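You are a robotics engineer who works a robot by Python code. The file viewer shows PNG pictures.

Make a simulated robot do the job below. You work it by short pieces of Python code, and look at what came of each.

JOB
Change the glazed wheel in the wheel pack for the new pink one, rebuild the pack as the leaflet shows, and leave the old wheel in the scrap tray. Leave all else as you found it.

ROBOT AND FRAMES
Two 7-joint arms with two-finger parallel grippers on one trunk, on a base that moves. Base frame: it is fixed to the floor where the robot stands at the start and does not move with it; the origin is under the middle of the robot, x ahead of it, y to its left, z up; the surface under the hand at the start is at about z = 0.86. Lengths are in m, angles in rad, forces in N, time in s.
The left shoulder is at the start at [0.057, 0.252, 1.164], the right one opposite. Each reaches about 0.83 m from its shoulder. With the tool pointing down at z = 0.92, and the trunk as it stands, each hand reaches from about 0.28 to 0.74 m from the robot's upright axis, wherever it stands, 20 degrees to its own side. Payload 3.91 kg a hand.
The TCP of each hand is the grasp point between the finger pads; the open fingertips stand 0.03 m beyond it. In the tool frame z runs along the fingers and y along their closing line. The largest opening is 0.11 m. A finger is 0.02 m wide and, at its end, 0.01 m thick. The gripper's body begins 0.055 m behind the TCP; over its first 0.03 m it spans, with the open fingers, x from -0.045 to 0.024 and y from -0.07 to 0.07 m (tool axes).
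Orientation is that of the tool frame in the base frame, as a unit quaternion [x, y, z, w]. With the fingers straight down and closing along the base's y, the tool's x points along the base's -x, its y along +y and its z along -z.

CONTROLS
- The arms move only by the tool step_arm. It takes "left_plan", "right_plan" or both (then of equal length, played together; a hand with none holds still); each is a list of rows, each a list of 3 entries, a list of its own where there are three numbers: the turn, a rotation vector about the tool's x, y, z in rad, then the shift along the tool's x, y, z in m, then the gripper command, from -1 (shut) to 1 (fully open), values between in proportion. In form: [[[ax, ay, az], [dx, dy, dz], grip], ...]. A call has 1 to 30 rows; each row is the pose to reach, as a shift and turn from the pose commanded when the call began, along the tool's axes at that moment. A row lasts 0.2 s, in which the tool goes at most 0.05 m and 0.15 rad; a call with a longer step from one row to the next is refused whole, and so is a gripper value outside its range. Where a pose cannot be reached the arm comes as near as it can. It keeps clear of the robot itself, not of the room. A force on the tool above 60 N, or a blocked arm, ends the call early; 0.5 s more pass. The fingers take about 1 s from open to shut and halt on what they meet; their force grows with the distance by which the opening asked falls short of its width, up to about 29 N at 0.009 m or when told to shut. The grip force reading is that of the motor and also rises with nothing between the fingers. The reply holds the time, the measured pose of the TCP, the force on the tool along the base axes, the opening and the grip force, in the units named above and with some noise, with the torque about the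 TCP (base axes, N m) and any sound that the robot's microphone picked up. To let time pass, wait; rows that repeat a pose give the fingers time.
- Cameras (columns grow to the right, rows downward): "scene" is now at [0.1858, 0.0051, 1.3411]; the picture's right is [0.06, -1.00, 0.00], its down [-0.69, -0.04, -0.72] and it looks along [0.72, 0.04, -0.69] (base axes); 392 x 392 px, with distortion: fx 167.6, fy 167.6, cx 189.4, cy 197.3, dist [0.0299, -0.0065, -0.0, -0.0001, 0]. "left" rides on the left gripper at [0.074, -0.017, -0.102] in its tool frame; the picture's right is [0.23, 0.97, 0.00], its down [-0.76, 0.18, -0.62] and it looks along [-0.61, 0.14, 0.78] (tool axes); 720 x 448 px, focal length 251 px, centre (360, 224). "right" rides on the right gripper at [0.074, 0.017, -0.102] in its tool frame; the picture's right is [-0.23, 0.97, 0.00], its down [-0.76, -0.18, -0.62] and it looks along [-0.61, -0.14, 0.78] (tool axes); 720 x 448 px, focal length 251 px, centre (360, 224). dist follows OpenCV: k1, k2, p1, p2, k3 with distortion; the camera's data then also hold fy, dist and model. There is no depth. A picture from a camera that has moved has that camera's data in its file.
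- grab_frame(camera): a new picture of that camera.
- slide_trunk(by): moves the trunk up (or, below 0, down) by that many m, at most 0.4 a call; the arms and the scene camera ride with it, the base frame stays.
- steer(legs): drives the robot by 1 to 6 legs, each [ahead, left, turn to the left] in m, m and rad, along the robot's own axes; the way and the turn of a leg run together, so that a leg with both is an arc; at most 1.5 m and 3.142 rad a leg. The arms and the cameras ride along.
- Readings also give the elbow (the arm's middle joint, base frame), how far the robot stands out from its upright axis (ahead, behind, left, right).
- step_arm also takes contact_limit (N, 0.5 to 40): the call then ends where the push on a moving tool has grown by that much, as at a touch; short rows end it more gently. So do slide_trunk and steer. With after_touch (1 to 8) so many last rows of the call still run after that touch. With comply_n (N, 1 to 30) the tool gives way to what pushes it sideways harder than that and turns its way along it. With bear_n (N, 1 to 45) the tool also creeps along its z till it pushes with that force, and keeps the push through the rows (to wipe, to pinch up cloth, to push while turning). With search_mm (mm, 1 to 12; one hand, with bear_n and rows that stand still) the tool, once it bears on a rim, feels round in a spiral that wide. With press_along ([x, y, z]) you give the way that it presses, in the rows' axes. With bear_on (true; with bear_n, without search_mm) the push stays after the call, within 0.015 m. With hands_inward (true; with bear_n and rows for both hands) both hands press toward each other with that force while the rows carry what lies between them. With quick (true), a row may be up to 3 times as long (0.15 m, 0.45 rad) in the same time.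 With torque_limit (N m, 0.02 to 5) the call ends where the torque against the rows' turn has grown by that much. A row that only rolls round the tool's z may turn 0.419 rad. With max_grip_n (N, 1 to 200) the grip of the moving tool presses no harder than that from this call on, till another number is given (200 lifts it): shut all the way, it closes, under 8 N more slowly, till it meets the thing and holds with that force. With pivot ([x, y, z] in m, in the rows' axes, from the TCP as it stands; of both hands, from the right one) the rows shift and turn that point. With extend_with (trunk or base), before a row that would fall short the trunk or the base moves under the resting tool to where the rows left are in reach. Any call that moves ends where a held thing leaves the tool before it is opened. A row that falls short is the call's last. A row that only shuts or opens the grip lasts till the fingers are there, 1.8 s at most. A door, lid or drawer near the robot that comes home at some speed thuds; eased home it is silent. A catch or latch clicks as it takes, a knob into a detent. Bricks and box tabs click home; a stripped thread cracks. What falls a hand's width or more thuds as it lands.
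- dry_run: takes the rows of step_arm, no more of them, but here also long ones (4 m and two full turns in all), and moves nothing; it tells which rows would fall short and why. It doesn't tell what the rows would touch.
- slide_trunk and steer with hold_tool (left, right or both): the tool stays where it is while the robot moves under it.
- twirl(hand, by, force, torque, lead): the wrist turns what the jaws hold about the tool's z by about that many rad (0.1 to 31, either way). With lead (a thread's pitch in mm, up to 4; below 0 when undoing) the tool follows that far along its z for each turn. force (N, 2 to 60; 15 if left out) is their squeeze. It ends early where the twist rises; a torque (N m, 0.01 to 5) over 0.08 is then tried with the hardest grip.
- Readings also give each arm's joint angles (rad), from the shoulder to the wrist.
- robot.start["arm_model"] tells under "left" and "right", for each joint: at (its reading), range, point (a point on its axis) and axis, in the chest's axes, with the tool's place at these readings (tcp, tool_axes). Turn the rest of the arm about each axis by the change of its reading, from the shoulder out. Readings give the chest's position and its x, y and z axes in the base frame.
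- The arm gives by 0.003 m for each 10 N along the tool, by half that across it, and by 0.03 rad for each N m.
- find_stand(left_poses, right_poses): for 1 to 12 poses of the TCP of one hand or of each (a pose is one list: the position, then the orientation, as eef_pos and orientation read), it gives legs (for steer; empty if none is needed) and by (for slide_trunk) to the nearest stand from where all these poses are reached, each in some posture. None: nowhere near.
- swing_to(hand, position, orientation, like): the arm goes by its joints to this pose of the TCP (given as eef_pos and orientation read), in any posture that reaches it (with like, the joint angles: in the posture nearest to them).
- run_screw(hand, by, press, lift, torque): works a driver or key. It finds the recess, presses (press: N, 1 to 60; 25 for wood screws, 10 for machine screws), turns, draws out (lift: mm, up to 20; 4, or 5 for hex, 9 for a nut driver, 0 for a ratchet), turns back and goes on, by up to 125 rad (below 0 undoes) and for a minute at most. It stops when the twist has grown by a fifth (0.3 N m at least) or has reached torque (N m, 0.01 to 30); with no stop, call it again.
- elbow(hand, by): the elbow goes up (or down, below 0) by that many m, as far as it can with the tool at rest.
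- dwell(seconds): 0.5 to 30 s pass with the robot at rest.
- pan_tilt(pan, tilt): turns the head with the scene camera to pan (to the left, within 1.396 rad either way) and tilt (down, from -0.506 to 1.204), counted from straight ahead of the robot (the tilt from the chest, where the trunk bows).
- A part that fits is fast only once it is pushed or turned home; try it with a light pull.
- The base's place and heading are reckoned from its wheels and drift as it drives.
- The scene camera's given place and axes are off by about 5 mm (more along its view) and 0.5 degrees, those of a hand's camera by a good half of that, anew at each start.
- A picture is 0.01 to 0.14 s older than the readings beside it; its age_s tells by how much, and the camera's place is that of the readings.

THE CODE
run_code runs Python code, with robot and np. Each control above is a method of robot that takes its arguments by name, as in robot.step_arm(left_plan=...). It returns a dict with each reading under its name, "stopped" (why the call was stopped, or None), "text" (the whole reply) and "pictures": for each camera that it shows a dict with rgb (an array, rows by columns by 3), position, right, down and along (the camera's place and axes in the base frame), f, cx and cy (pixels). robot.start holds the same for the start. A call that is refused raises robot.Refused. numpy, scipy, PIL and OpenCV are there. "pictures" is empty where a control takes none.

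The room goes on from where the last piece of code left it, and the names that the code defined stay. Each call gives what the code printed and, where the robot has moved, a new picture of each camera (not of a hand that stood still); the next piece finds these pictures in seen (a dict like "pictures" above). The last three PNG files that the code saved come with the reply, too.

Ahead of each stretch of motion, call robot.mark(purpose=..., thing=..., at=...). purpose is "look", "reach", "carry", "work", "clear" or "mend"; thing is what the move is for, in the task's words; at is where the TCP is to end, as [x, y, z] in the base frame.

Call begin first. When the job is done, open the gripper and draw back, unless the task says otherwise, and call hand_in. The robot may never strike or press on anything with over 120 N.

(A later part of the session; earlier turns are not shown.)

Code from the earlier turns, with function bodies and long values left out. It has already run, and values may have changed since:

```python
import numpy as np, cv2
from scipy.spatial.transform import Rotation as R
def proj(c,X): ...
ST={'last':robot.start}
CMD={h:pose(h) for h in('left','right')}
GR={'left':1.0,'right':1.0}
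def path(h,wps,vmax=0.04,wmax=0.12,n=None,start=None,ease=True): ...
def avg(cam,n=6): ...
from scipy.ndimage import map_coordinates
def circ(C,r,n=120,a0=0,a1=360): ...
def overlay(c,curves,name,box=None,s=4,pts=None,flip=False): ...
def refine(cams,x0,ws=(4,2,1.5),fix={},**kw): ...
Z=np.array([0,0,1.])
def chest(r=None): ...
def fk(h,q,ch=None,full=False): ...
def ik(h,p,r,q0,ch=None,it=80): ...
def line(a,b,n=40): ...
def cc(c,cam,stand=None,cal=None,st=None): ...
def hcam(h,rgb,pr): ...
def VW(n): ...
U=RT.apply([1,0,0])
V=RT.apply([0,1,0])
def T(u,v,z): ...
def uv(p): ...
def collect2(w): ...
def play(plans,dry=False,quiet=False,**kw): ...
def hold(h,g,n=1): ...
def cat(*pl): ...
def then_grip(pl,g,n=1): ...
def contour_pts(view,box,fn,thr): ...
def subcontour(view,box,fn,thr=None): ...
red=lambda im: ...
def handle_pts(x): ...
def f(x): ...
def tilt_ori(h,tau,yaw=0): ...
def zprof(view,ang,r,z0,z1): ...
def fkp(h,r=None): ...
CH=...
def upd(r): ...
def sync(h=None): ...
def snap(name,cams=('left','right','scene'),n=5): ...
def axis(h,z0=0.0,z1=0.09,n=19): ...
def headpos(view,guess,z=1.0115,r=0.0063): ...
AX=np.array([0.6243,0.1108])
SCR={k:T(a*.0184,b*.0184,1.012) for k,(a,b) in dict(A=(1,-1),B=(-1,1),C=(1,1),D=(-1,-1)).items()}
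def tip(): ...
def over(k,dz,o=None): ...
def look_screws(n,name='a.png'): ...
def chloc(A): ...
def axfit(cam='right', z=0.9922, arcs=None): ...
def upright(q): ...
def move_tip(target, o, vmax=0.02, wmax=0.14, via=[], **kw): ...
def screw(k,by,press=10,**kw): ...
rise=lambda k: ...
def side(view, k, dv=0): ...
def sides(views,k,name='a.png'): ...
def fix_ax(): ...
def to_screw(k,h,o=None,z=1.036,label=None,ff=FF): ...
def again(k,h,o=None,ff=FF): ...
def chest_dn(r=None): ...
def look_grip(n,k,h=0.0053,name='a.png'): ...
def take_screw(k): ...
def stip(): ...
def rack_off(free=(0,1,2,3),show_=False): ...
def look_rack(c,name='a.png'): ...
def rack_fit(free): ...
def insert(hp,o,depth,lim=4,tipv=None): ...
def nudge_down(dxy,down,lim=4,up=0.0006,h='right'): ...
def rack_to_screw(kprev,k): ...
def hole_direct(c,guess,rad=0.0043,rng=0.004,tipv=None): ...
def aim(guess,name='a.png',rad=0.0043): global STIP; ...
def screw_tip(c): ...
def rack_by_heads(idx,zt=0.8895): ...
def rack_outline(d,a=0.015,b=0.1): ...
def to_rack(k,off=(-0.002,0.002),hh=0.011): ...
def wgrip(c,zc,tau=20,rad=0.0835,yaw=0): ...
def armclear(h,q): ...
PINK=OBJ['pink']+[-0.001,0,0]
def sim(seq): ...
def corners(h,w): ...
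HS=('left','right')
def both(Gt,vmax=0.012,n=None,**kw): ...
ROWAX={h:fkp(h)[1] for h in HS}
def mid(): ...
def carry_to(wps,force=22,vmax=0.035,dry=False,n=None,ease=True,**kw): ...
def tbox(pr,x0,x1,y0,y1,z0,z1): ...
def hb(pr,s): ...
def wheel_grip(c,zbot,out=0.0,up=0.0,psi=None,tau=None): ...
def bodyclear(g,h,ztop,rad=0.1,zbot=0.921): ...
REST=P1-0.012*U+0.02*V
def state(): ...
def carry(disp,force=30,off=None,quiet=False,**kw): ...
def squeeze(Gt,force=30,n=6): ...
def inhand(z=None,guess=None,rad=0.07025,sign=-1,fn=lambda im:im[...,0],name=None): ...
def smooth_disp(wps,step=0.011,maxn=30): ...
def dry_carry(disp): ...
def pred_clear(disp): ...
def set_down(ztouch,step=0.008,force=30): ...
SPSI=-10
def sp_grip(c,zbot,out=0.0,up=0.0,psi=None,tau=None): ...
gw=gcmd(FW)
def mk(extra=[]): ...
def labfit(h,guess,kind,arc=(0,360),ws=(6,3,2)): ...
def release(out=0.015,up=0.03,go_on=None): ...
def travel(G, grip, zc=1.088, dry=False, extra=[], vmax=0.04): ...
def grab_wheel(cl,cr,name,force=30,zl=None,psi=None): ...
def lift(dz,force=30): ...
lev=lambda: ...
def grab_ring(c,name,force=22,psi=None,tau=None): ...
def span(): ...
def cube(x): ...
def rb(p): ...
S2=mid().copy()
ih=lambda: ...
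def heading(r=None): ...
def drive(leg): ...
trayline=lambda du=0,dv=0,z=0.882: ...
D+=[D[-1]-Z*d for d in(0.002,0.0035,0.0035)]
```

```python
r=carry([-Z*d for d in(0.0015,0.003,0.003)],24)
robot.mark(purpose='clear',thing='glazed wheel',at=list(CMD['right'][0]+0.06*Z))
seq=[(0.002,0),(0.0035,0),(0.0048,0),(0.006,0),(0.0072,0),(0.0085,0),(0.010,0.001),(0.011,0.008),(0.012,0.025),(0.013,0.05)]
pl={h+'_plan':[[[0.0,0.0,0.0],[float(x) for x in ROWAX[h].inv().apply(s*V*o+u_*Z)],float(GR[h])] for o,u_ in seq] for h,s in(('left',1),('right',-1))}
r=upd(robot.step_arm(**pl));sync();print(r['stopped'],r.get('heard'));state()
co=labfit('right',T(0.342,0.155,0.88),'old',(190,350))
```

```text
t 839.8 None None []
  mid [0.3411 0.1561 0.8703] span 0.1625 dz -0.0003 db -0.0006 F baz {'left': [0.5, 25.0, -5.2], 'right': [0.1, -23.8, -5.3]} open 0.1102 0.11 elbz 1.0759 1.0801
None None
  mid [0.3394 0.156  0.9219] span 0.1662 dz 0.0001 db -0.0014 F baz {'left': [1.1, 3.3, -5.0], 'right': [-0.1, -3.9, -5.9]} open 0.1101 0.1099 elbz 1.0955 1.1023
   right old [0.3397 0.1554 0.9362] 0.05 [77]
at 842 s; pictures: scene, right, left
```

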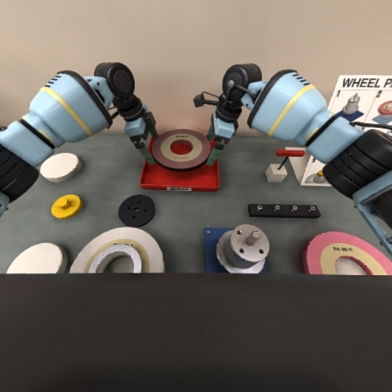

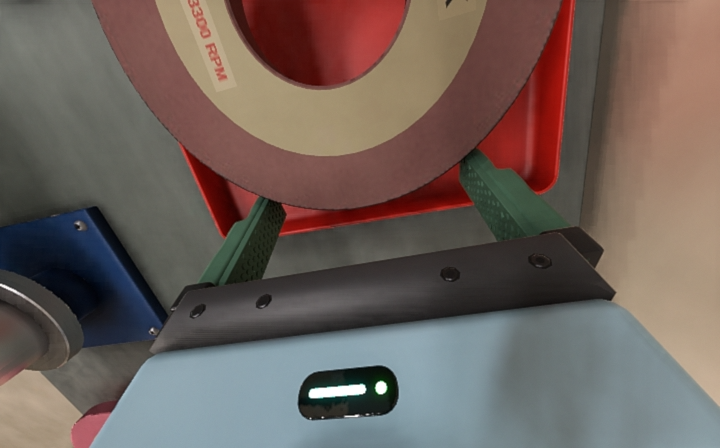

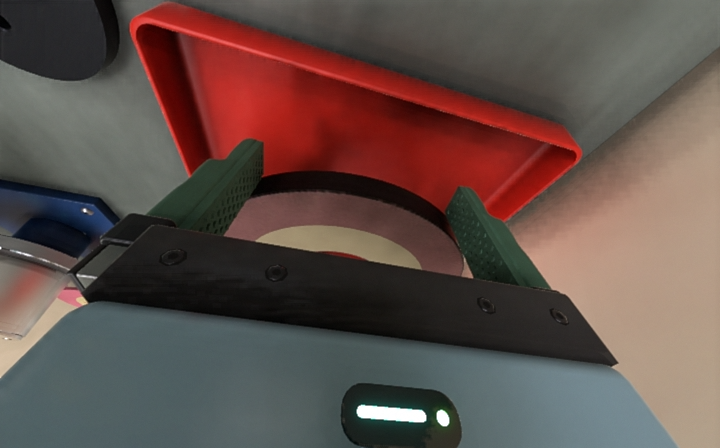

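```python
robot.mark(purpose='mend',thing='glazed wheel',at=list(CMD['right'][0]-0.053*Z))
D=[np.zeros(3)]+smooth_disp([T(0.341,0.1555,0.872)],0.009);D+=[D[-1]-Z*d for d in(0.002,0.0035,0.0035)]
r=carry(D,12)
```

```text
t 845.1 None None []
  mid [0.3403 0.1555 0.8689] span 0.1648 dz 0.0 db -0.0002 F baz {'left': [0.8, 11.8, -4.1], 'right': [-0.8, -12.4, -4.6]} open 0.1101 0.1099 elbz 1.0736 1.0791
at 845 s; pictures: scene, right, left
```

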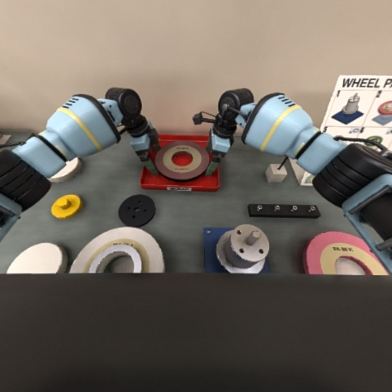

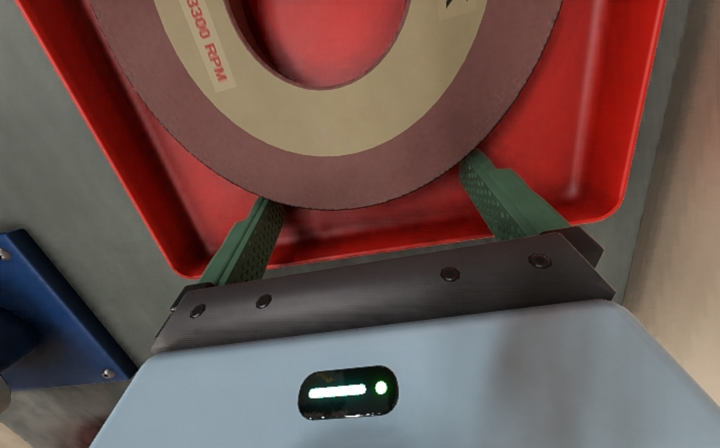

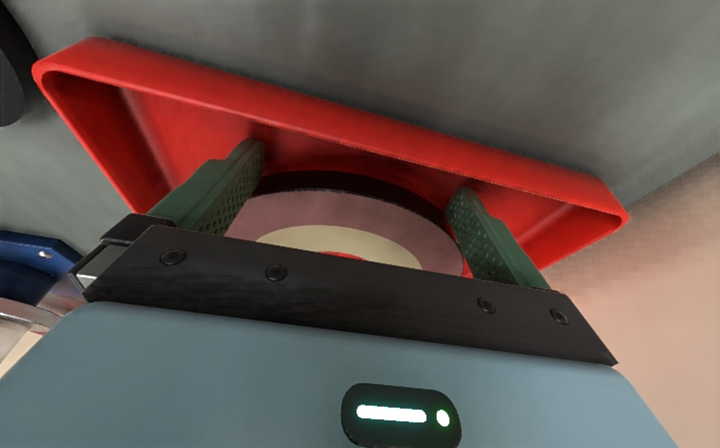

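```python
robot.mark(purpose='clear',thing='glazed wheel',at=list(CMD['right'][0]-0.006*V))
def spread(seq):
    a=R.from_euler('z',ST['psi'],degrees=True).apply(V)
    pl={h+'_plan':[[[0.0,0.0,0.0],[float(x) for x in ROWAX[h].inv().apply(s*a*o+u_*Z)],float(GR[h])] for o,u_ in seq] for h,s in(('left',1),('right',-1))}
    r=upd(robot.step_arm(**pl));sync();print(r['stopped'],r.get('heard'));state();return r
r=spread([(0.003,0),(0.0055,0),(0.0075,0),(0.0095,0.0005),(0.012,0.001),(0.0135,0.0015)])
co=labfit('right',T(0.34,0.155,0.878),'old',(190,350))
```

```text
None None
  mid [0.3407 0.1551 0.8749] span 0.181 dz 0.0015 db -0.0005 F baz {'left': [0.4, -0.4, -0.6], 'right': [-0.6, -0.5, -0.1]} open 0.1101 0.1099 elbz 1.0735 1.0775
   right old [0.3407 0.1551 0.8769] 0.05 [75]
at 847 s; pictures: scene, right, left
```

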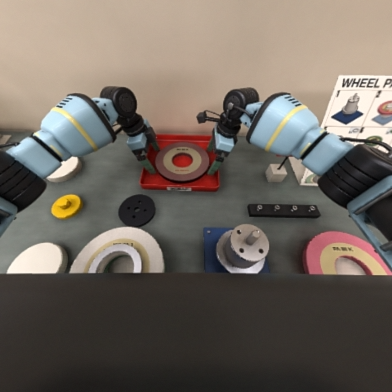

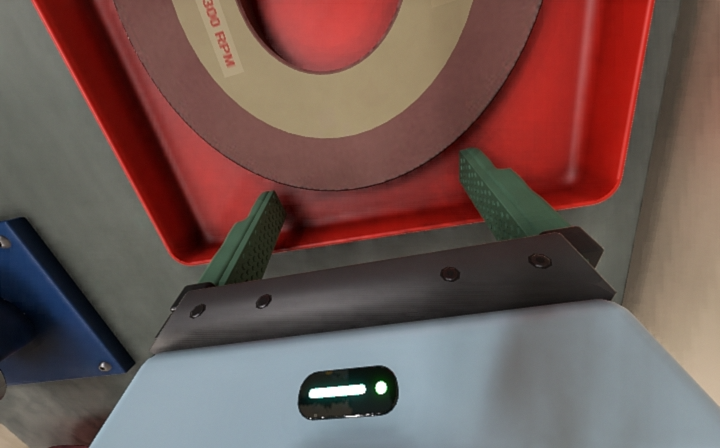

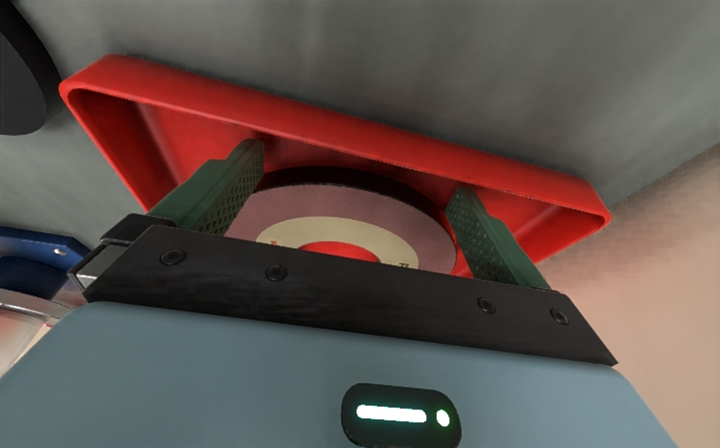

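```python
def fkc(h,q,ch): return fk(h,q,ch,True)
def armclear2(h,q,ch):
    P_,RR,pts,axs=fk(h,q,ch,True);seg=np.vstack([np.linspace(pts[1],pts[3],15),np.linspace(pts[3],pts[5],15)]);rr=np.linalg.norm(seg[:,:2]-AX,axis=1)
    return round(np.hypot(np.maximum(rr-0.008,0),seg[:,2]-1.028).min()-0.068,3),pts[3][2].round(3)
cp_,cR0=chest();RBn=np.array([*ST['last']['robot x, y, heading'][:2],0]);print(uv(RBn))
QS={'left':[1.75,0.5,-1.35,2.0,1.6,-1.4,-0.3],'right':[1.8,0.6,-1.45,2.0,-1.6,1.4,-0.1]}
for d,s in[(0.40,0.04),(0.40,0.06)]:
    ch=(cp_+T(-d,s,0)-RBn,cR0);print('--',d,s)
    for n,g in[('pink-18',wgrip(PINK,0.877,20,0.09,-18)),('pink-25',wgrip(PINK,0.877,18,0.09,-25)),('pink+18',wgrip(PINK,0.877,20,0.09,18)),('pack-18',wgrip(AX,0.96,20,0.08,-18)),('pack+18',wgrip(AX,0.96,20,0.08,18)),('rest-18',wgrip(REST,0.876,20,0.09,-18)),('restsp',wgrip(REST,0.905,9,0.045,-10))]:
        for h in HS:
            q,er,el=ik(h,*g[h],QS[h],ch);print(n,h,q.round(2),round(er,3),armclear2(h,q,ch),'body',bodyclear(g[h],h,0.99,0.04,0.86) if n.startswith('pink') and h=='left' else '')
```

```text
[-0.2916  0.1155]
-- 0.4 0.04
pink-18 left [ 1.7  -0.17 -1.51  1.36  1.41 -1.29 -0.4 ] 0.0 (np.float64(-0.017), np.float64(1.076)) body -0.0228
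pink-18 right [ 1.57  1.75 -1.51  2.24 -1.46  1.01 -0.84] 0.0 (np.float64(0.342), np.float64(1.18)) body 
pink-25 left [ 1.72 -0.23 -1.51  1.24  1.46 -1.34 -0.59] 0.0 (np.float64(-0.013), np.float64(1.083)) body -0.0
pink-25 right [ 1.58  1.79 -1.52  2.32 -1.56  0.99 -0.64] 0.0 (np.float64(0.342), np.float64(1.184)) body 
pink+18 left [ 1.68 -0.17 -1.59  1.7   1.08 -1.35  0.6 ] 0.0 (np.float64(0.013), np.float64(1.068)) body 0.0466
pink+18 right [ 1.62  1.45 -1.43  1.91 -1.33  1.33 -1.48] 0.0 (np.float64(0.342), np.float64(1.145)) body 
pack-18 left [ 1.79  0.53 -1.34  1.91  1.63 -1.45 -0.55] 0.0 (np.float64(0.139), np.float64(1.112)) body 
pack-18 right [ 1.81  0.95 -1.38  2.4  -1.68  1.33  0.21] 0.0 (np.float64(0.139), np.float64(1.132)) body 
pack+18 left [ 1.79  0.59 -1.38  2.27  1.37 -1.41  0.38] 0.0 (np.float64(0.139), np.float64(1.114)) body 
pack+18 right [ 1.81  0.83 -1.36  2.03 -1.42  1.42 -0.68] 0.0 (np.float64(0.139), np.float64(1.128)) body 
rest-18 left [ 1.54  1.32 -1.33  2.02  1.72 -1.33 -1.27] 0.0 (np.float64(0.37), np.float64(1.124)) body 
rest-18 right [ 1.71  0.04 -1.62  1.97 -2.08  1.36  0.71] 0.0 (np.float64(0.007), np.float64(1.071)) body 
restsp left [ 1.67  1.26 -1.37  2.28  1.54 -1.44 -0.76] 0.0 (np.float64(0.302), np.float64(1.13)) body 
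restsp right [ 1.83 -0.17 -1.57  1.63 -1.79  1.46  0.42] 0.0 (np.float64(0.025), np.float64(1.115)) body 
-- 0.4 0.06
pink-18 left [ 1.7  -0.23 -1.51  1.28  1.41 -1.29 -0.42] 0.0 (np.float64(-0.016), np.float64(1.078)) body -0.0228
pink-18 right [ 1.58  1.78 -1.51  2.19 -1.41  1.01 -0.93] 0.0 (np.float64(0.332), np.float64(1.183)) body 
pink-25 left [ 1.72 -0.3  -1.51  1.14  1.46 -1.33 -0.62] 0.0 (np.float64(-0.012), np.float64(1.086)) body -0.0
pink-25 right [ 1.58  1.81 -1.53  2.27 -1.51  0.99 -0.73] 0.0 (np.float64(0.332), np.float64(1.187)) body 
pink+18 left [ 1.69 -0.23 -1.59  1.62  1.09 -1.34  0.58] 0.0 (np.float64(0.014), np.float64(1.07)) body 0.0466
pink+18 right [ 1.62  1.47 -1.43  1.86 -1.32  1.34 -1.54] 0.0 (np.float64(0.332), np.float64(1.147)) body 
pack-18 left [ 1.79  0.47 -1.34  1.88  1.62 -1.45 -0.52] 0.0 (np.float64(0.139), np.float64(1.112)) body 
pack-18 right [ 1.8   1.02 -1.37  2.41 -1.66  1.32  0.15] 0.0 (np.float64(0.139), np.float64(1.134)) body 
pack+18 left [ 1.8   0.52 -1.39  2.24  1.35 -1.42  0.42] 0.0 (np.float64(0.139), np.float64(1.114)) body 
pack+18 right [ 1.81  0.89 -1.35  2.04 -1.41  1.43 -0.73] 0.0 (np.float64(0.139), np.float64(1.13)) body 
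rest-18 left [ 1.54  1.28 -1.33  2.05  1.7  -1.32 -1.2 ] 0.0 (np.float64(0.37), np.float64(1.119)) body 
rest-18 right [ 1.7   0.1  -1.62  2.03 -2.09  1.36  0.71] 0.0 (np.float64(0.007), np.float64(1.07)) body 
restsp left [ 1.68  1.2  -1.38  2.29  1.52 -1.45 -0.7 ] 0.0 (np.float64(0.302), np.float64(1.126)) body 
restsp right [ 1.83 -0.11 -1.57  1.7  -1.79  1.46  0.44] 0.0 (np.float64(0.024), np.float64(1.114)) body
at 847 s; pictures: none, as the robot has not moved
```

```python
WT=17;UNDER=0.004;WRAD=0.0812;ST['psi']=WPSI=18
NEWB=T(-0.40,0.05,0);shift=RBn-NEWB
G=wheel_grip(PINK+shift,1.052,0.014)
def mk():
    W={h:[(CMD[h][0]+0.04*Z,),(CMD[h][0]+0.115*Z-0.03*U-0.02*V,),((CMD[h][0]+G[h][0])/2*[1,1,0]+[0,0,1.07],),G[h]] for h in HS}
    N=max(len(path(h,W[h])[0]) for h in HS);return {h:path(h,W[h],n=N) for h in HS}
t=play(mk(),dry=True)
if 'every row' in t['text']:
    robot.mark(purpose='reach',thing='new pink wheel',at=list(wheel_grip(PINK,0.8825)['right'][0]))
    r=play(mk(),quiet=True);print(r['stopped']);state()
    x,y,_=r['robot x, y, heading'];dl=R.from_euler('z',-heading()).apply(NEWB-[x,y,0]);print(dl)
    r=drive([float(dl[0]),float(dl[1]),0.0]);state()
    snap('33');cp=labfit('right',PINK,'pink',(190,380),ws=(10,5,2))
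```

```text
every row is in reach
None
  mid [ 0.0715 -0.19    1.0481] span 0.1888 dz -0.0016 db -0.0012 F baz {'left': [-0.1, 0.4, -0.4], 'right': [0.2, -0.2, -0.2]} open 0.1101 0.1099 elbz 1.1655 1.1602
[-0.1098 -0.0632  0.    ]
852.2 None None [0.2472, 0.244, -0.195] dh 0.0001 [-0.3968  0.0498]
  mid [-0.0358 -0.2561  1.0482] span 0.1891 dz -0.0007 db -0.0012 F baz {'left': [0.7, 0.3, -0.2], 'right': [-0.6, -0.6, 0.5]} open 0.1101 0.1099 elbz 1.1666 1.1599
   right pink [-0.0337 -0.2533  0.8981] 0.07 [90]
at 852 s; pictures: scene, right, left
```

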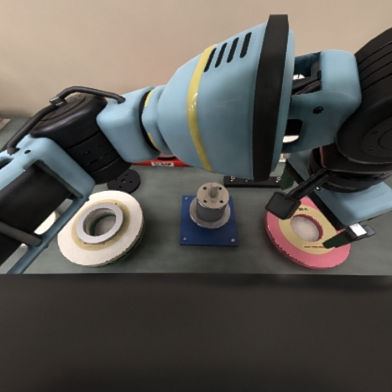

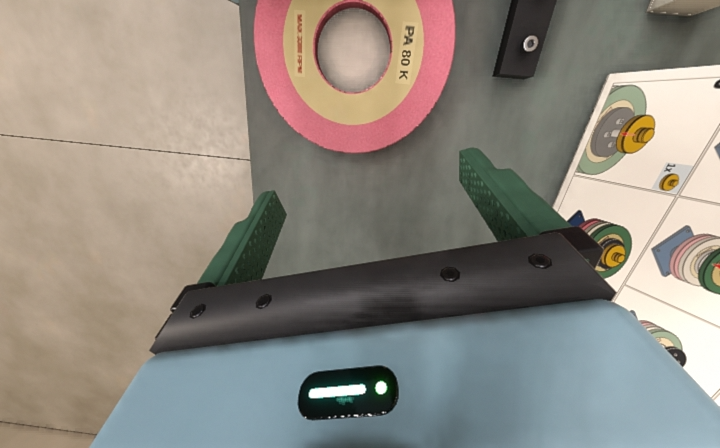

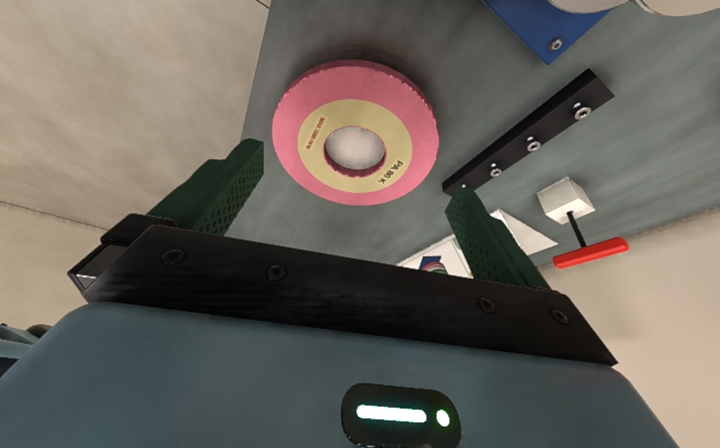

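```python
G=wheel_grip(cp,0.882,0.014,0.028)
pred_clear([G['left'][0]-CMD['left'][0]-0.028*Z])
r=both(G,0.035,quiet=True);state();print(armclear('left',r['left_joint angles']))
cp=labfit('right',cp,'pink',(200,380));cl=labfit('left',cp,'pink',(30,190))
pred_clear([-0.028*Z])
```

```text
left [ 1.71 -0.21 -1.59  1.65  1.14 -1.38  0.58] (np.float64(0.014), array([0.63, 0.33, 1.08]), array([0.52, 0.04, 1.09]))
right [ 1.36  1.45 -1.12  1.91 -1.4   1.38 -1.45] (np.float64(0.259), array([ 0.25, -0.35,  1.13]), array([ 0.55, -0.3 ,  1.09]))
  mid [-0.0356 -0.2546  0.9058] span 0.1907 dz -0.0001 db 0.0002 F baz {'left': [0.0, 0.2, -1.3], 'right': [-0.3, 0.1, -1.3]} open 0.1101 0.1099 elbz 1.0906 1.1392
(np.float64(0.031), array([0.64, 0.32, 1.09]), array([0.52, 0.04, 1.11]))
   right pink [-0.0345 -0.2541  0.8986] 0.04 [70]
   left pink [-0.0334 -0.256   0.8992] 0.06 [86]
left [ 1.71 -0.21 -1.59  1.65  1.14 -1.38  0.58] (np.float64(0.015), array([0.63, 0.32, 1.08]), array([0.52, 0.04, 1.09]))
right [ 1.33  1.45 -1.1   1.91 -1.41  1.38 -1.46] (np.float64(0.261), array([ 0.25, -0.35,  1.13]), array([ 0.55, -0.3 ,  1.09]))
at 854 s; pictures: scene, right, left
```

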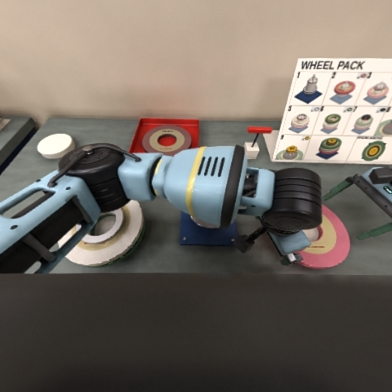

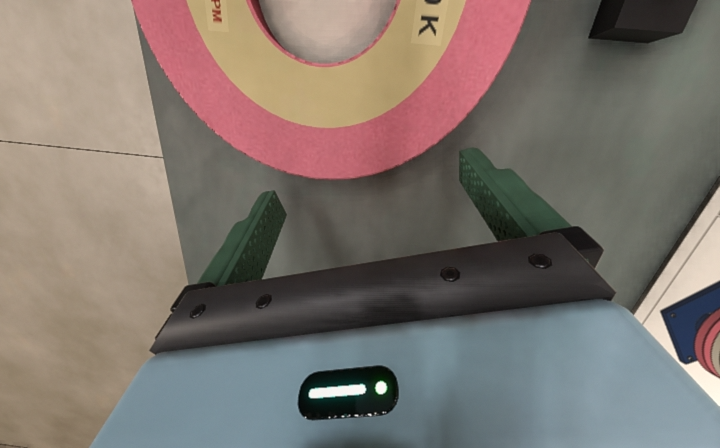

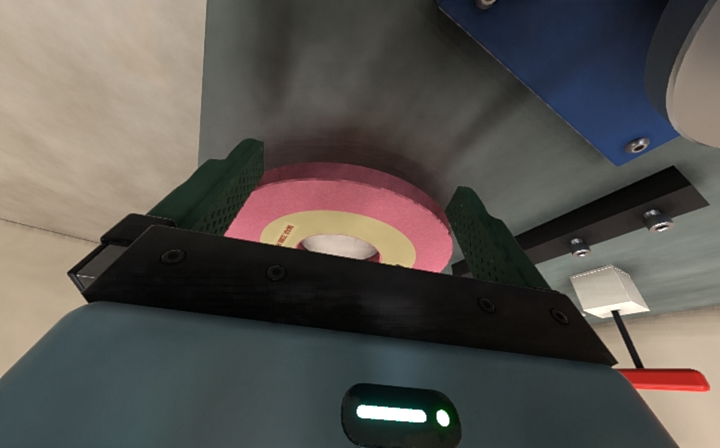

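```python
r=grab_wheel(cl,cp,'new pink wheel')
ihp=lambda: inhand(fn=lambda im:im[...,1],sign=-1,guess=mid()+[0,0,0.02])
w0=ihp()-mid()
robot.mark(purpose='carry',thing='new pink wheel',at=list(wheel_grip(AX,0.921)['right'][0]))
if r['stopped'] is None and 0.155<span()<0.17:
    pu,pv=uv(mid())
    D=smooth_disp([T(pu,pv,0.93),T(pu+0.002,pv+0.008,1.0),T(pu+0.006,pv+0.04,1.046)],0.011);r=carry(D,30);w1=ihp()-mid()
```

```text
mid [-0.0341 -0.2551  0.8794] span 0.1708 dz -0.0008 db -0.0018 F baz {'left': [0.2, 0.1, -0.2], 'right': [0.7, 0.4, 0.7]} open 0.1101 0.1099 elbz 1.0762 1.1335
t 857.0 None None []
  mid [-0.0338 -0.256   0.8782] span 0.1623 dz -0.0012 db 0.0004 F baz {'left': [-1.4, 31.2, 1.8], 'right': [1.5, -30.2, -2.0]} open 0.1101 0.11 elbz 1.079 1.1335
  wheel rel mid [ 0.3831 -0.2428 20.6794] 0.04 [42]
t 861.4 None None []
  mid [-0.0267 -0.2162  1.0436] span 0.1623 dz -0.0011 db 0.0021 F baz {'left': [-1.3, 30.0, -4.9], 'right': [1.0, -29.1, -4.7]} open 0.1102 0.1103 elbz 1.1532 1.141
  wheel rel mid [-0.0997 -0.3125 20.4035] 0.05 [42]
at 861 s; pictures: scene, right, left
```

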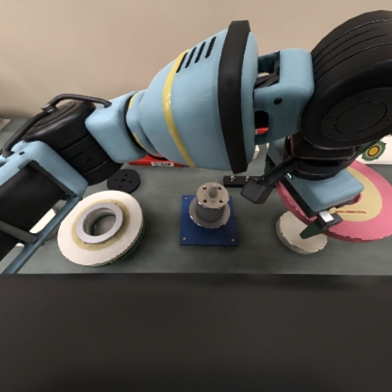

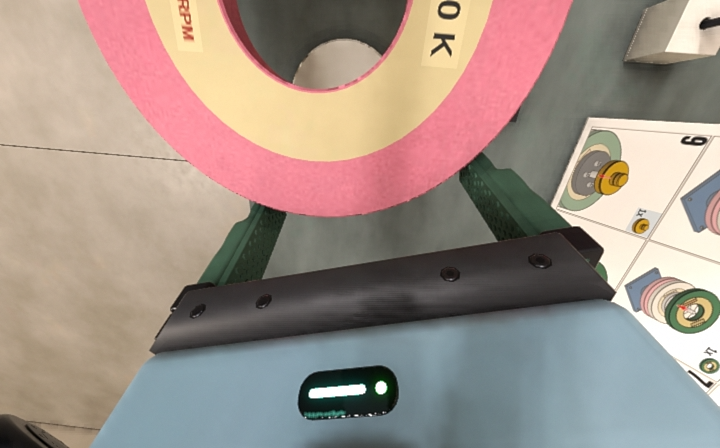

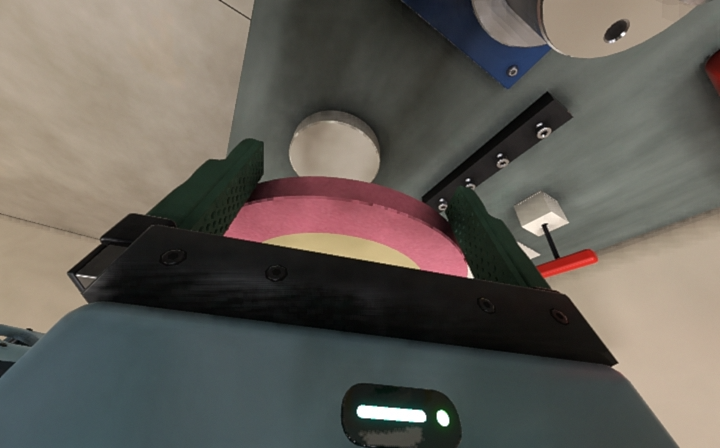

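```python
D=smooth_disp([T(-0.018,-0.15,1.05),T(-0.003,-0.02,1.05),T(0,0,1.043)],0.011);r=carry(D,30,lev(),_n=15);w1=ihp()
def arbor_fit(idx='ABCD',guess=None,z=0.9905,rh=0.0036,name='a.png',extra=[]):
    c=cc(hcam('right',avg('right',6)['rgb'],fkp('right')),'right');g0=np.r_[AX,z] if guess is None else np.array(guess)
    offs={k:(SCR[k]-np.r_[AX,SCR[k][2]]) for k in 'ABCD'}
    if name: overlay(c,[circ(g0+offs[k],rh,16) for k in 'ABCD']+[circ(g0,0.0375,80)]+extra,name,(210,0,450,190),5.5)
    return c
c=arbor_fit(extra=[circ(w1,0.038,80)])
```

```text
t 866.4 None None []
  mid [0.0001 0.0005 1.0428] span 0.1622 dz 0.001 db 0.0019 F baz {'left': [-0.6, 27.1, -4.2], 'right': [1.6, -27.7, -5.0]} open 0.1101 0.1102 elbz 1.12 1.1149
  wheel rel mid [-0.1412 -0.3668 20.4528] 0.06 [42]
at 866 s; pictures: scene, right, left, a.png
```

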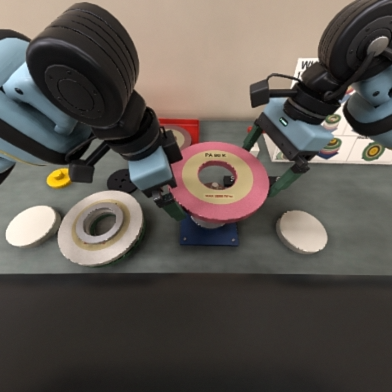

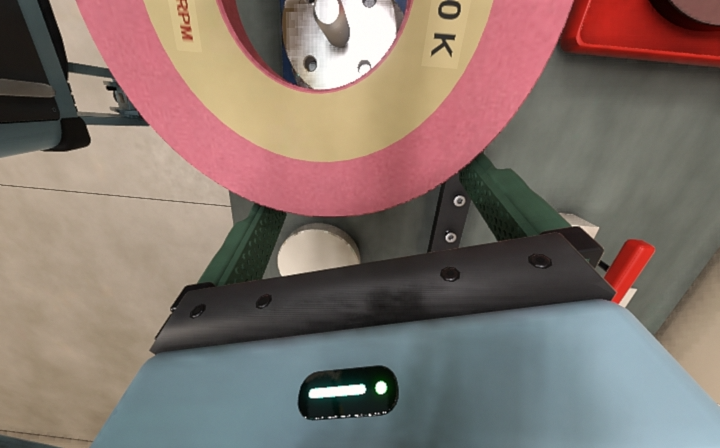

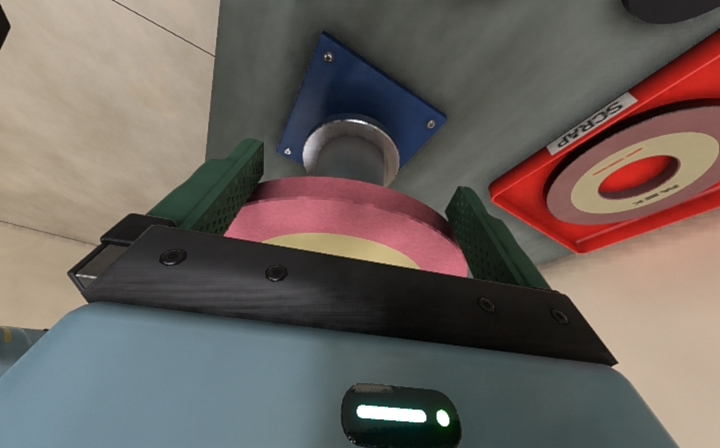

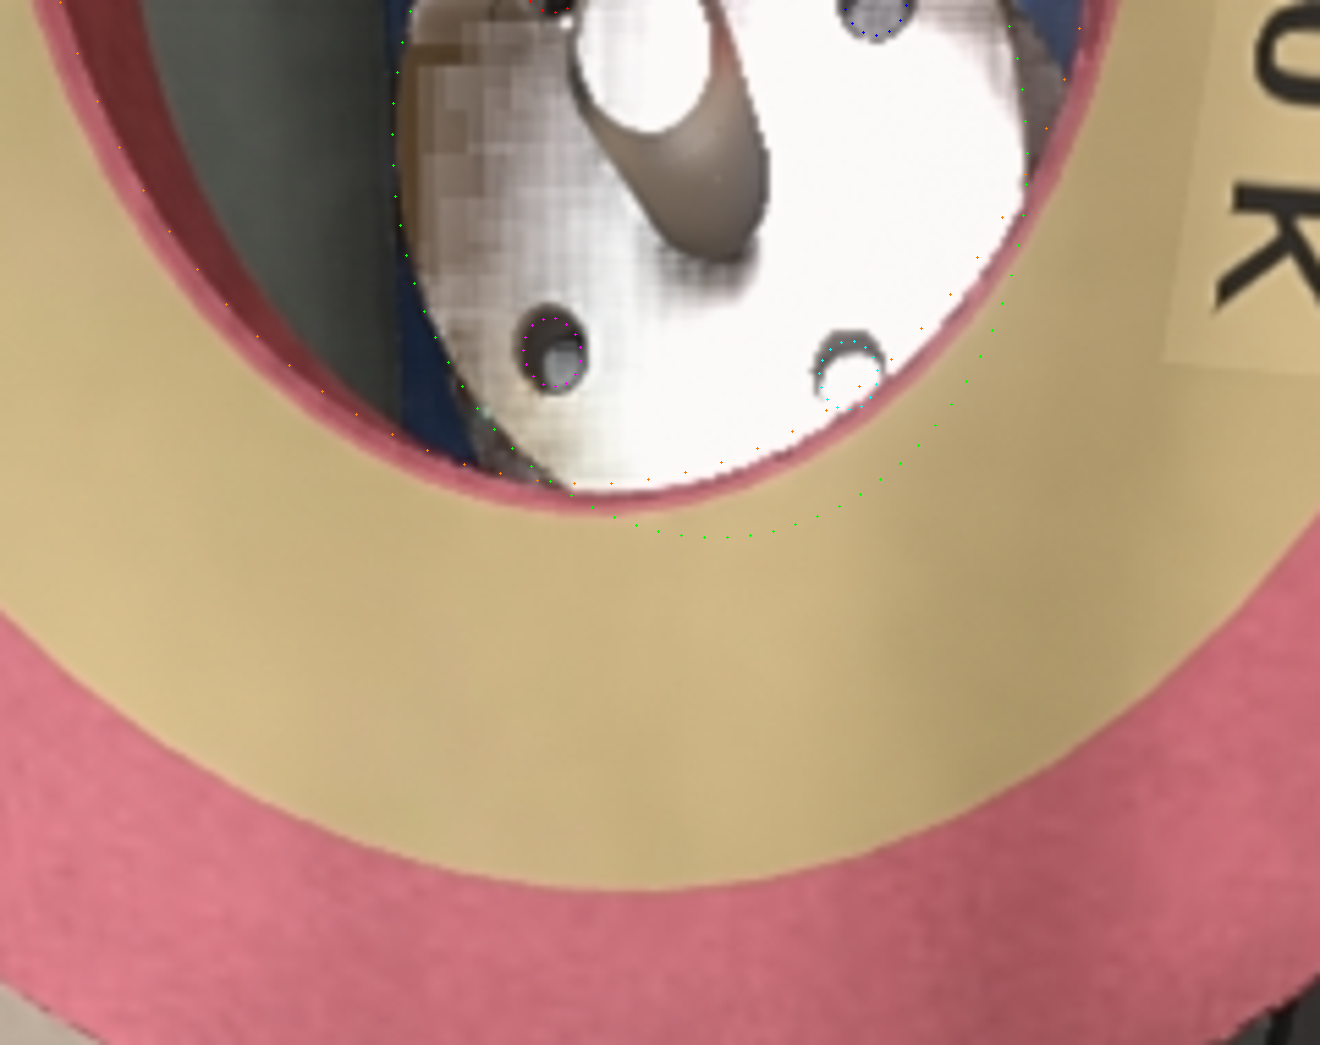

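```python
def arbor_measure(rh=0.0045,z0=0.9905,name='a.png',extra=[]):
    c=cc(hcam('right',avg('right',6)['rgb'],fkp('right')),'right');g=np.minimum(c['rgb'].astype(float).mean(2),235)
    offs=[SCR[k]*[1,1,0]-np.r_[AX,0] for k in 'ABCD'];a=np.linspace(0,2*np.pi,40,endpoint=False);dr=np.stack([np.cos(a),np.sin(a),0*a],1)
    def score(x):
        s=0
        for o in offs:
            qi=proj(c,x+o+dr*(rh-0.0004));qo=proj(c,x+o+dr*(rh+0.0004));ok=(qo[:,1]>1)&(qi[:,1]>1)
            d=map_coordinates(g,qo[ok].T[::-1],order=1)-map_coordinates(g,qi[ok].T[::-1],order=1);s+=np.clip(np.abs(d),0,60).sum()
        return s
    best=np.r_[AX,z0]
    for st,n in((0.0004,8),(0.0001,4)):
        cand=[best+[i*st,j*st,k*st*1.5] for i in range(-n,n+1) for j in range(-n,n+1) for k in range(-n//2,n//2+1)];best=max(cand,key=score)
    if name: overlay(c,[circ(best+o,rh,16) for o in offs]+[circ(best,0.0375,80)]+extra,name,(210,0,450,190),5)
    return best
dz=mid()[2]-0.990
r=carry(smooth_disp([mid()-dz*Z],0.009),30,lev(),_n=5);w1=ihp()
ab=arbor_measure(extra=[circ(w1,0.038,80)]);print('arbor',uv(ab),ab[2],'wheel-arbor',(w1-ab)*1000)
```

```text
t 868.6 None None []
  mid [-0.0007  0.0002  0.9897] span 0.1626 dz -0.0011 db 0.0012 F baz {'left': [-1.7, 30.1, -5.1], 'right': [0.4, -29.8, -4.7]} open 0.1102 0.1103 elbz 1.0851 1.0893
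  wheel rel mid [ 0.2903 -0.4764 20.5972] 0.05 [42]
arbor [-0.0002  0.0011] 0.9884000000000001 wheel-arbor [-0.3 -1.2 21.9]
at 869 s; pictures: scene, right, left, a.png
```

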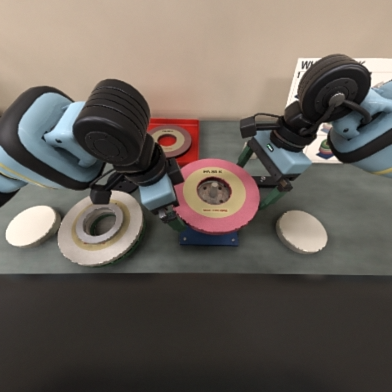

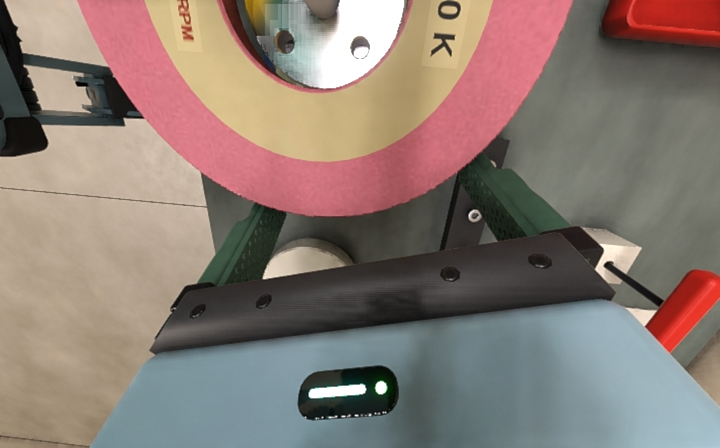

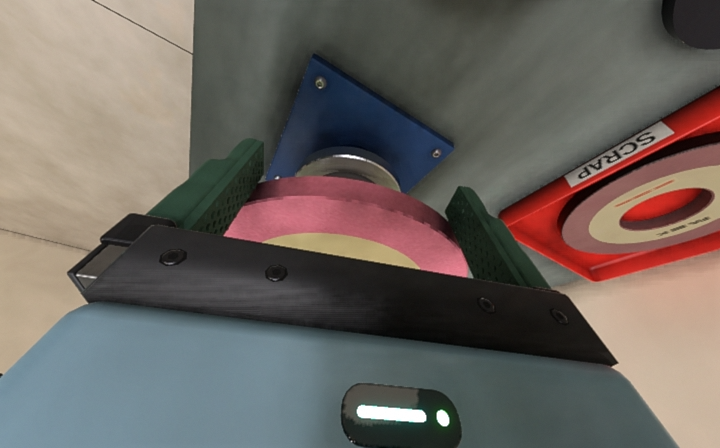

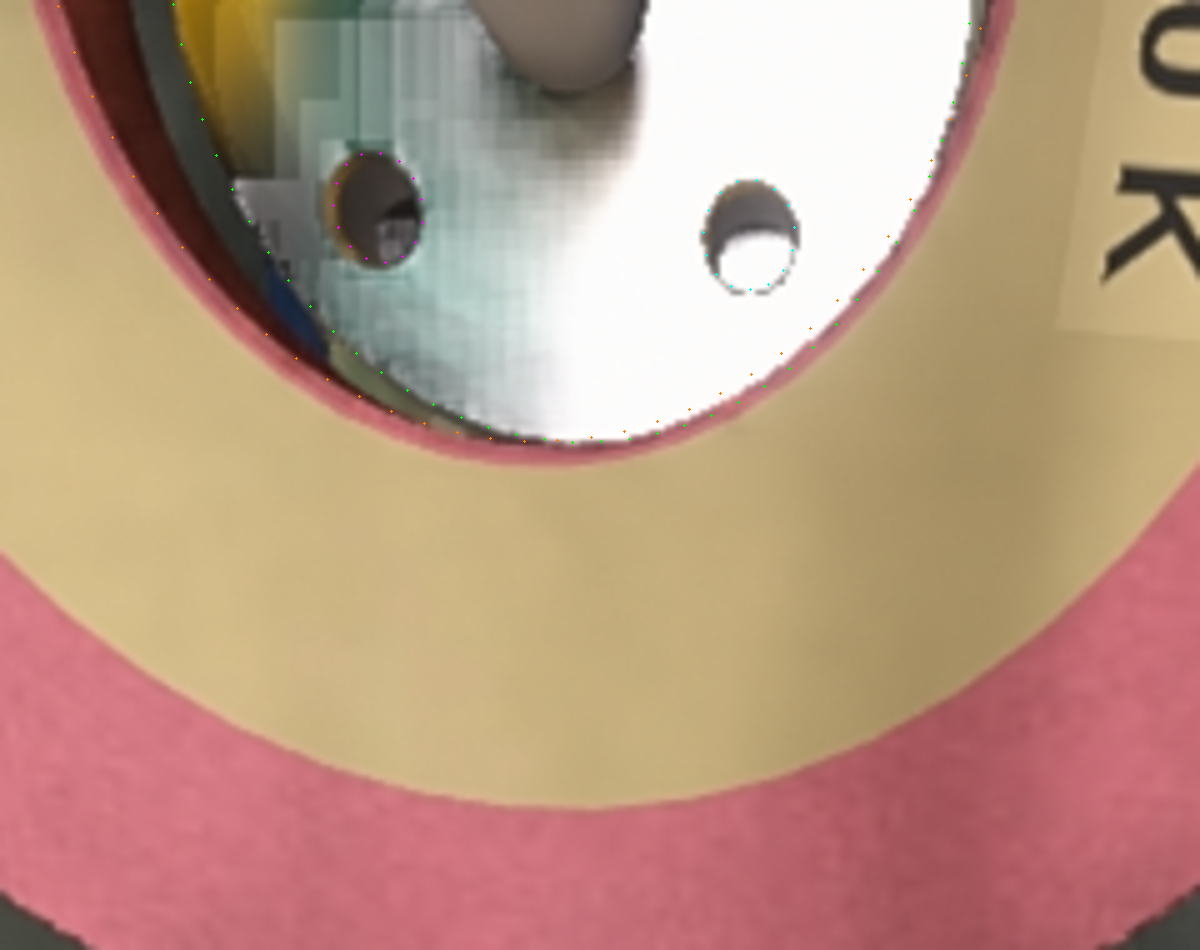

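```python
def arbor_from(c,rh=0.0046,z0=0.9905,zfix=False,g0=None):
    g=np.minimum(c['rgb'].astype(float).mean(2),235)
    offs=[SCR[k]*[1,1,0]-np.r_[AX,0] for k in 'ABCD'];a=np.linspace(0,2*np.pi,40,endpoint=False);dr=np.stack([np.cos(a),np.sin(a),0*a],1)
    ring_=np.vstack([o+dr*(rh-0.0004) for o in offs]);ring2=np.vstack([o+dr*(rh+0.0004) for o in offs])
    def score(x):
        qi=proj(c,x+ring_);qo=proj(c,x+ring2);ok=(qo[:,1]>1)&(qi[:,1]>1)
        d=map_coordinates(g,qo[ok].T[::-1],order=1)-map_coordinates(g,qi[ok].T[::-1],order=1);return np.clip(np.abs(d),0,60).sum()
    best=np.r_[AX if g0 is None else g0[:2],z0]
    for st,n in((0.0004,8),(0.0001,4)):
        cand=[best+[i*st,j*st,k*st*1.5] for i in range(-n,n+1) for j in range(-n,n+1) for k in ([0] if zfix else range(-n//2,n//2+1))];best=max(cand,key=score)
    return best
for v,z,kind in(('R29',0.965,'white'),('R30',0.965,'white'),('L28',0.965,'white')):
    c=VW(v);b=arbor_from(c);x=refine([c],[*AX,z,0.07025],fix={3:0.07025},fn=lambda im:im[...,2],sign=1,thr=22);print(v,uv(b),b[2],'label',uv(x[0]),x[0][2],x[1])
c=cc(hcam('right',avg('right',6)['rgb'],fkp('right')),'right')
for z in(0.988,0.989,0.990,0.991): b=arbor_from(c,z0=z,zfix=True);print(z,(w1-b)*1000)
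```

```text
R29 [-0.0011  0.0008] 0.989 label [-0.001   0.0007] 0.9639 0.07
R30 [-0.0001  0.0004] 0.9923000000000001 label [-0.0117  0.001 ] 0.946 0.06
L28 [0.0001 0.0016] 0.9914000000000001 label [-0.      0.0011] 0.9638 0.07
0.988 [-0.2 -1.3 22.3]
0.989 [-0.5 -0.5 21.3]
0.99 [-0.6 -0.3 20.3]
0.991 [-0.7 -0.2 19.3]
at 869 s; pictures: none, as the robot has not moved
```

```python
e=np.array([0.0006,0.0004,0])
try:
    r=carry([e*0.5-0.0005*Z]+[e-Z*d for d in(0.0015,0.003,0.0045,0.006,0.0075,0.009,0.0105,0.0105)],30,contact_limit=12)
except robot.Refused as ex:
    print('refused',ex)
```

```text
t 870.5 None None []
  mid [0.0004 0.0008 0.979 ] span 0.1626 dz -0.0006 db 0.0014 F baz {'left': [-1.0, 29.5, -5.2], 'right': [0.8, -30.1, -5.8]} open 0.1102 0.1103 elbz 1.0797 1.0851
at 871 s; pictures: scene, right, left
```

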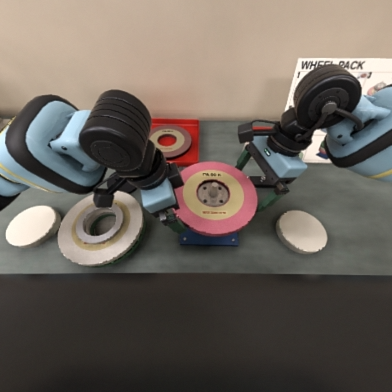

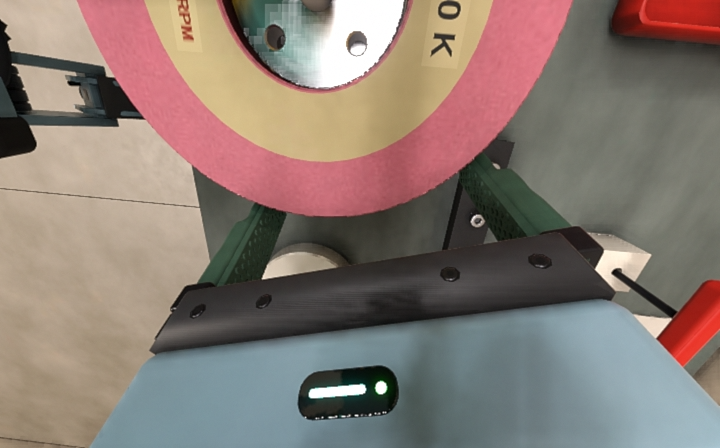

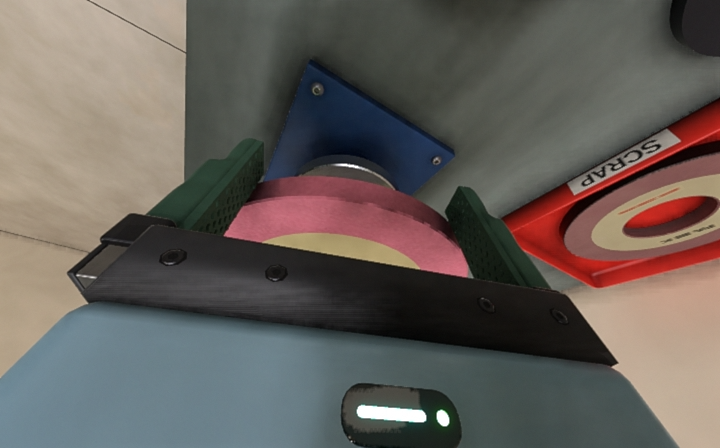

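```python
def slide_to(zmid,force=30,lim=8,step=0.005,over=0.003):
    dz=mid()[2]-zmid;n=int(np.ceil((dz-0.004)/step));ds=list(np.linspace(0,dz-0.004,n+1)[1:])+[dz-0.002,dz,dz+over*0.5,dz+over,dz+over]
    return carry([-Z*d for d in ds],force,contact_limit=lim)
r=slide_to(0.916);w1=ihp();print(uv(w1),w1[2])
```

```text
t 874.5 stopped in row 17 (left hand): the force on the tool changed by as much as was asked; the commanded pose now lies on the row's line, as far along as the tool got None []
  mid [0.0003 0.0009 0.9163] span 0.1617 dz -0.0006 db 0.0016 F baz {'left': [0.5, 1.7, 0.0], 'right': [1.2, -1.6, -0.3]} open 0.1101 0.1102 elbz 1.0437 1.0574
  wheel rel mid [-0.0597  0.1482 20.6282] 0.04 [42]
[0.0002 0.0011] 0.9369
at 874 s; pictures: scene, right, left
```

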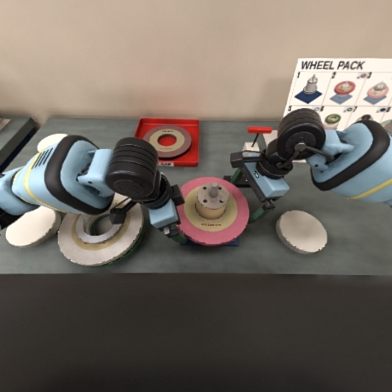

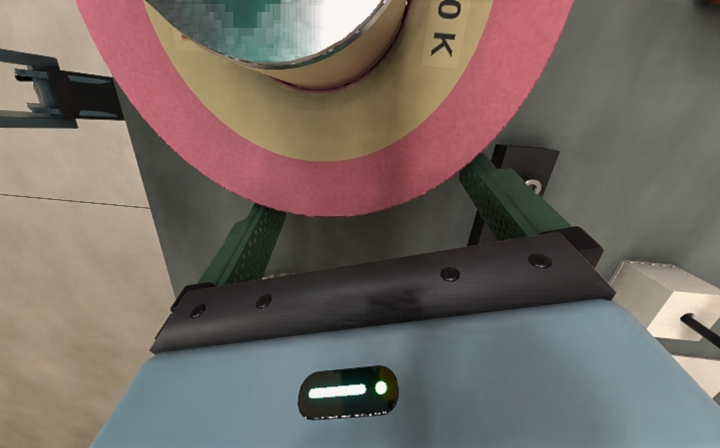

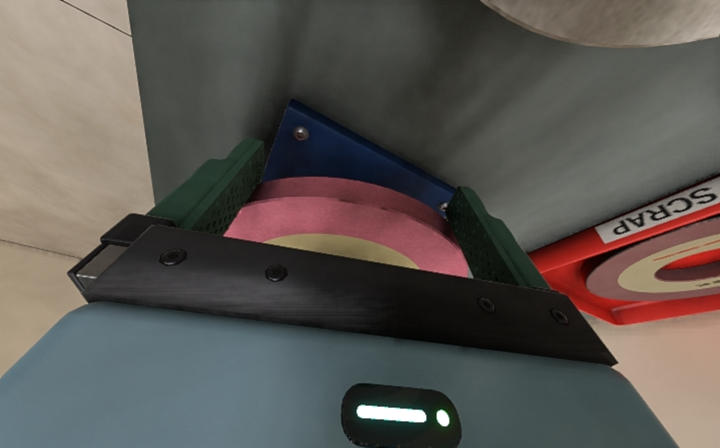

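```python
AXN=np.array([0.6247,0.1117]);AX=AXN
SCR={k:T(a*.0184,b*.0184,1.012) for k,(a,b) in dict(A=(1,-1),B=(-1,1),C=(1,1),D=(-1,-1)).items()}
robot.mark(purpose='clear',thing='new pink wheel',at=list(CMD['right'][0]+0.03*Z))
r=spread([(0.004,0),(0.008,0),(0.010,0.004),(0.011,0.015),(0.012,0.03)])
robot.mark(purpose='reach',thing='lower spacer',at=list(sp_grip(S2,0.927)['right'][0]))
r=upd(robot.elbow(hand='right',by=0.09));sync();print(r['stopped'],r['right_elbow'],r['right_joint angles']);state()
ST['psi']=SPSI
G=sp_grip(S2,0.9265+0.002,0.009,0.012)
t=travel(G,gw,dry=True,extra=[sp_grip(S2,0.9285,-0.005),sp_grip(S2,1.05,-0.005),sp_grip(AX,1.05,-0.005),sp_grip(AX,0.9385,-0.005)])
```

```text
None None
  mid [-0.0006 -0.0006  0.9459] span 0.183 dz 0.0002 db 0.0017 F baz {'left': [-0.6, 0.5, 0.3], 'right': [-0.0, 0.8, 0.3]} open 0.1101 0.11 elbz 1.0624 1.0728
None [0.445, -0.2864, 1.1542] [1.95, 0.857, -1.548, 2.046, -1.436, 1.367, -0.677]
  mid [-0.0006 -0.0008  0.9458] span 0.1834 dz -0.0009 db 0.0015 F baz {'left': [-1.0, -0.4, 0.9], 'right': [0.7, 0.0, 0.5]} open 0.1101 0.11 elbz 1.0624 1.1542
every row is in reach
at 877 s; pictures: scene, right, left
```

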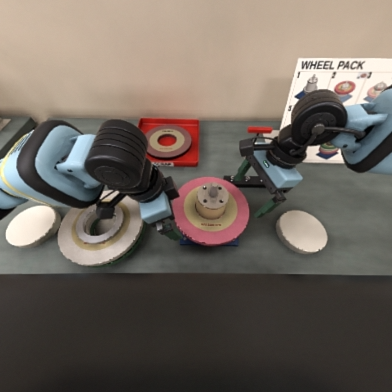

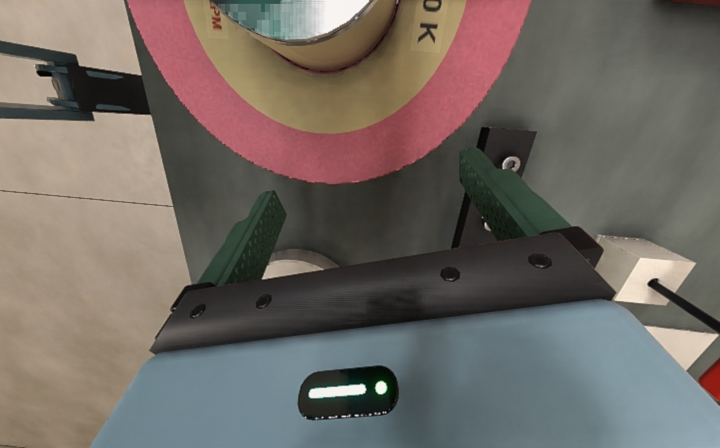

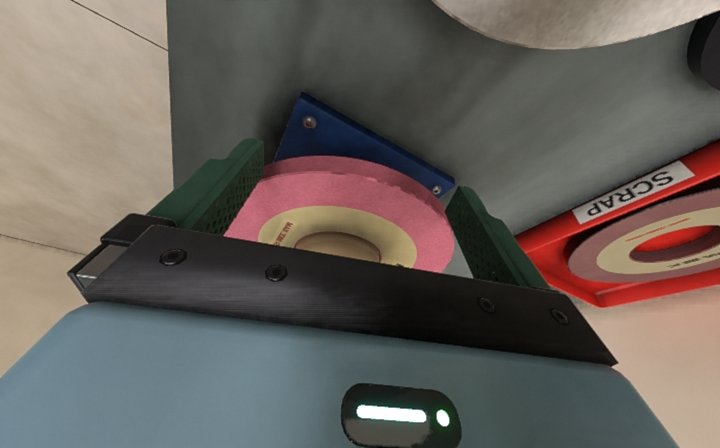

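```python
r=travel(G,gw);state();print(armclear('right',r['right_joint angles']))
cw=labfit('right',np.r_[S2[:2],0.9265],'white',(150,360))
def ring_measure(guess,ztop,name='a.png',cam='right'):
    c=cc(hcam(cam,avg(cam,5)['rgb'],fkp(cam)),cam)
    x,e,n=refine([(c,170,350)],[*guess[:2],ztop,0.055],ws=(5,3,2),fix={2:ztop,3:0.055},thr=20);print('  ring',uv(x),e,n)
    if name: overlay(c,[circ(x[:3],0.055,100),circ(x[:3],0.0385,80)],name,(190,0,490,220),4)
    return x[:3]
cs=ring_measure(cw,cw[2]+0.012)
```

```text
None None
  mid [-0.0473  0.2755  0.9461] span 0.1139 dz 0.0003 db 0.0021 F baz {'left': [0.5, 0.5, 0.8], 'right': [-0.2, 0.0, -0.1]} open 0.055 0.0553 elbz 1.1199 1.212
(np.float64(0.095), array([ 0.59, -0.01,  1.21]), array([0.6 , 0.3 , 1.16]))
   right white [-0.0471  0.2741  0.9269] 0.05 [77]
  ring [-0.0483  0.274 ] 0.18 [89]
at 881 s; pictures: scene, right, left, a.png
```

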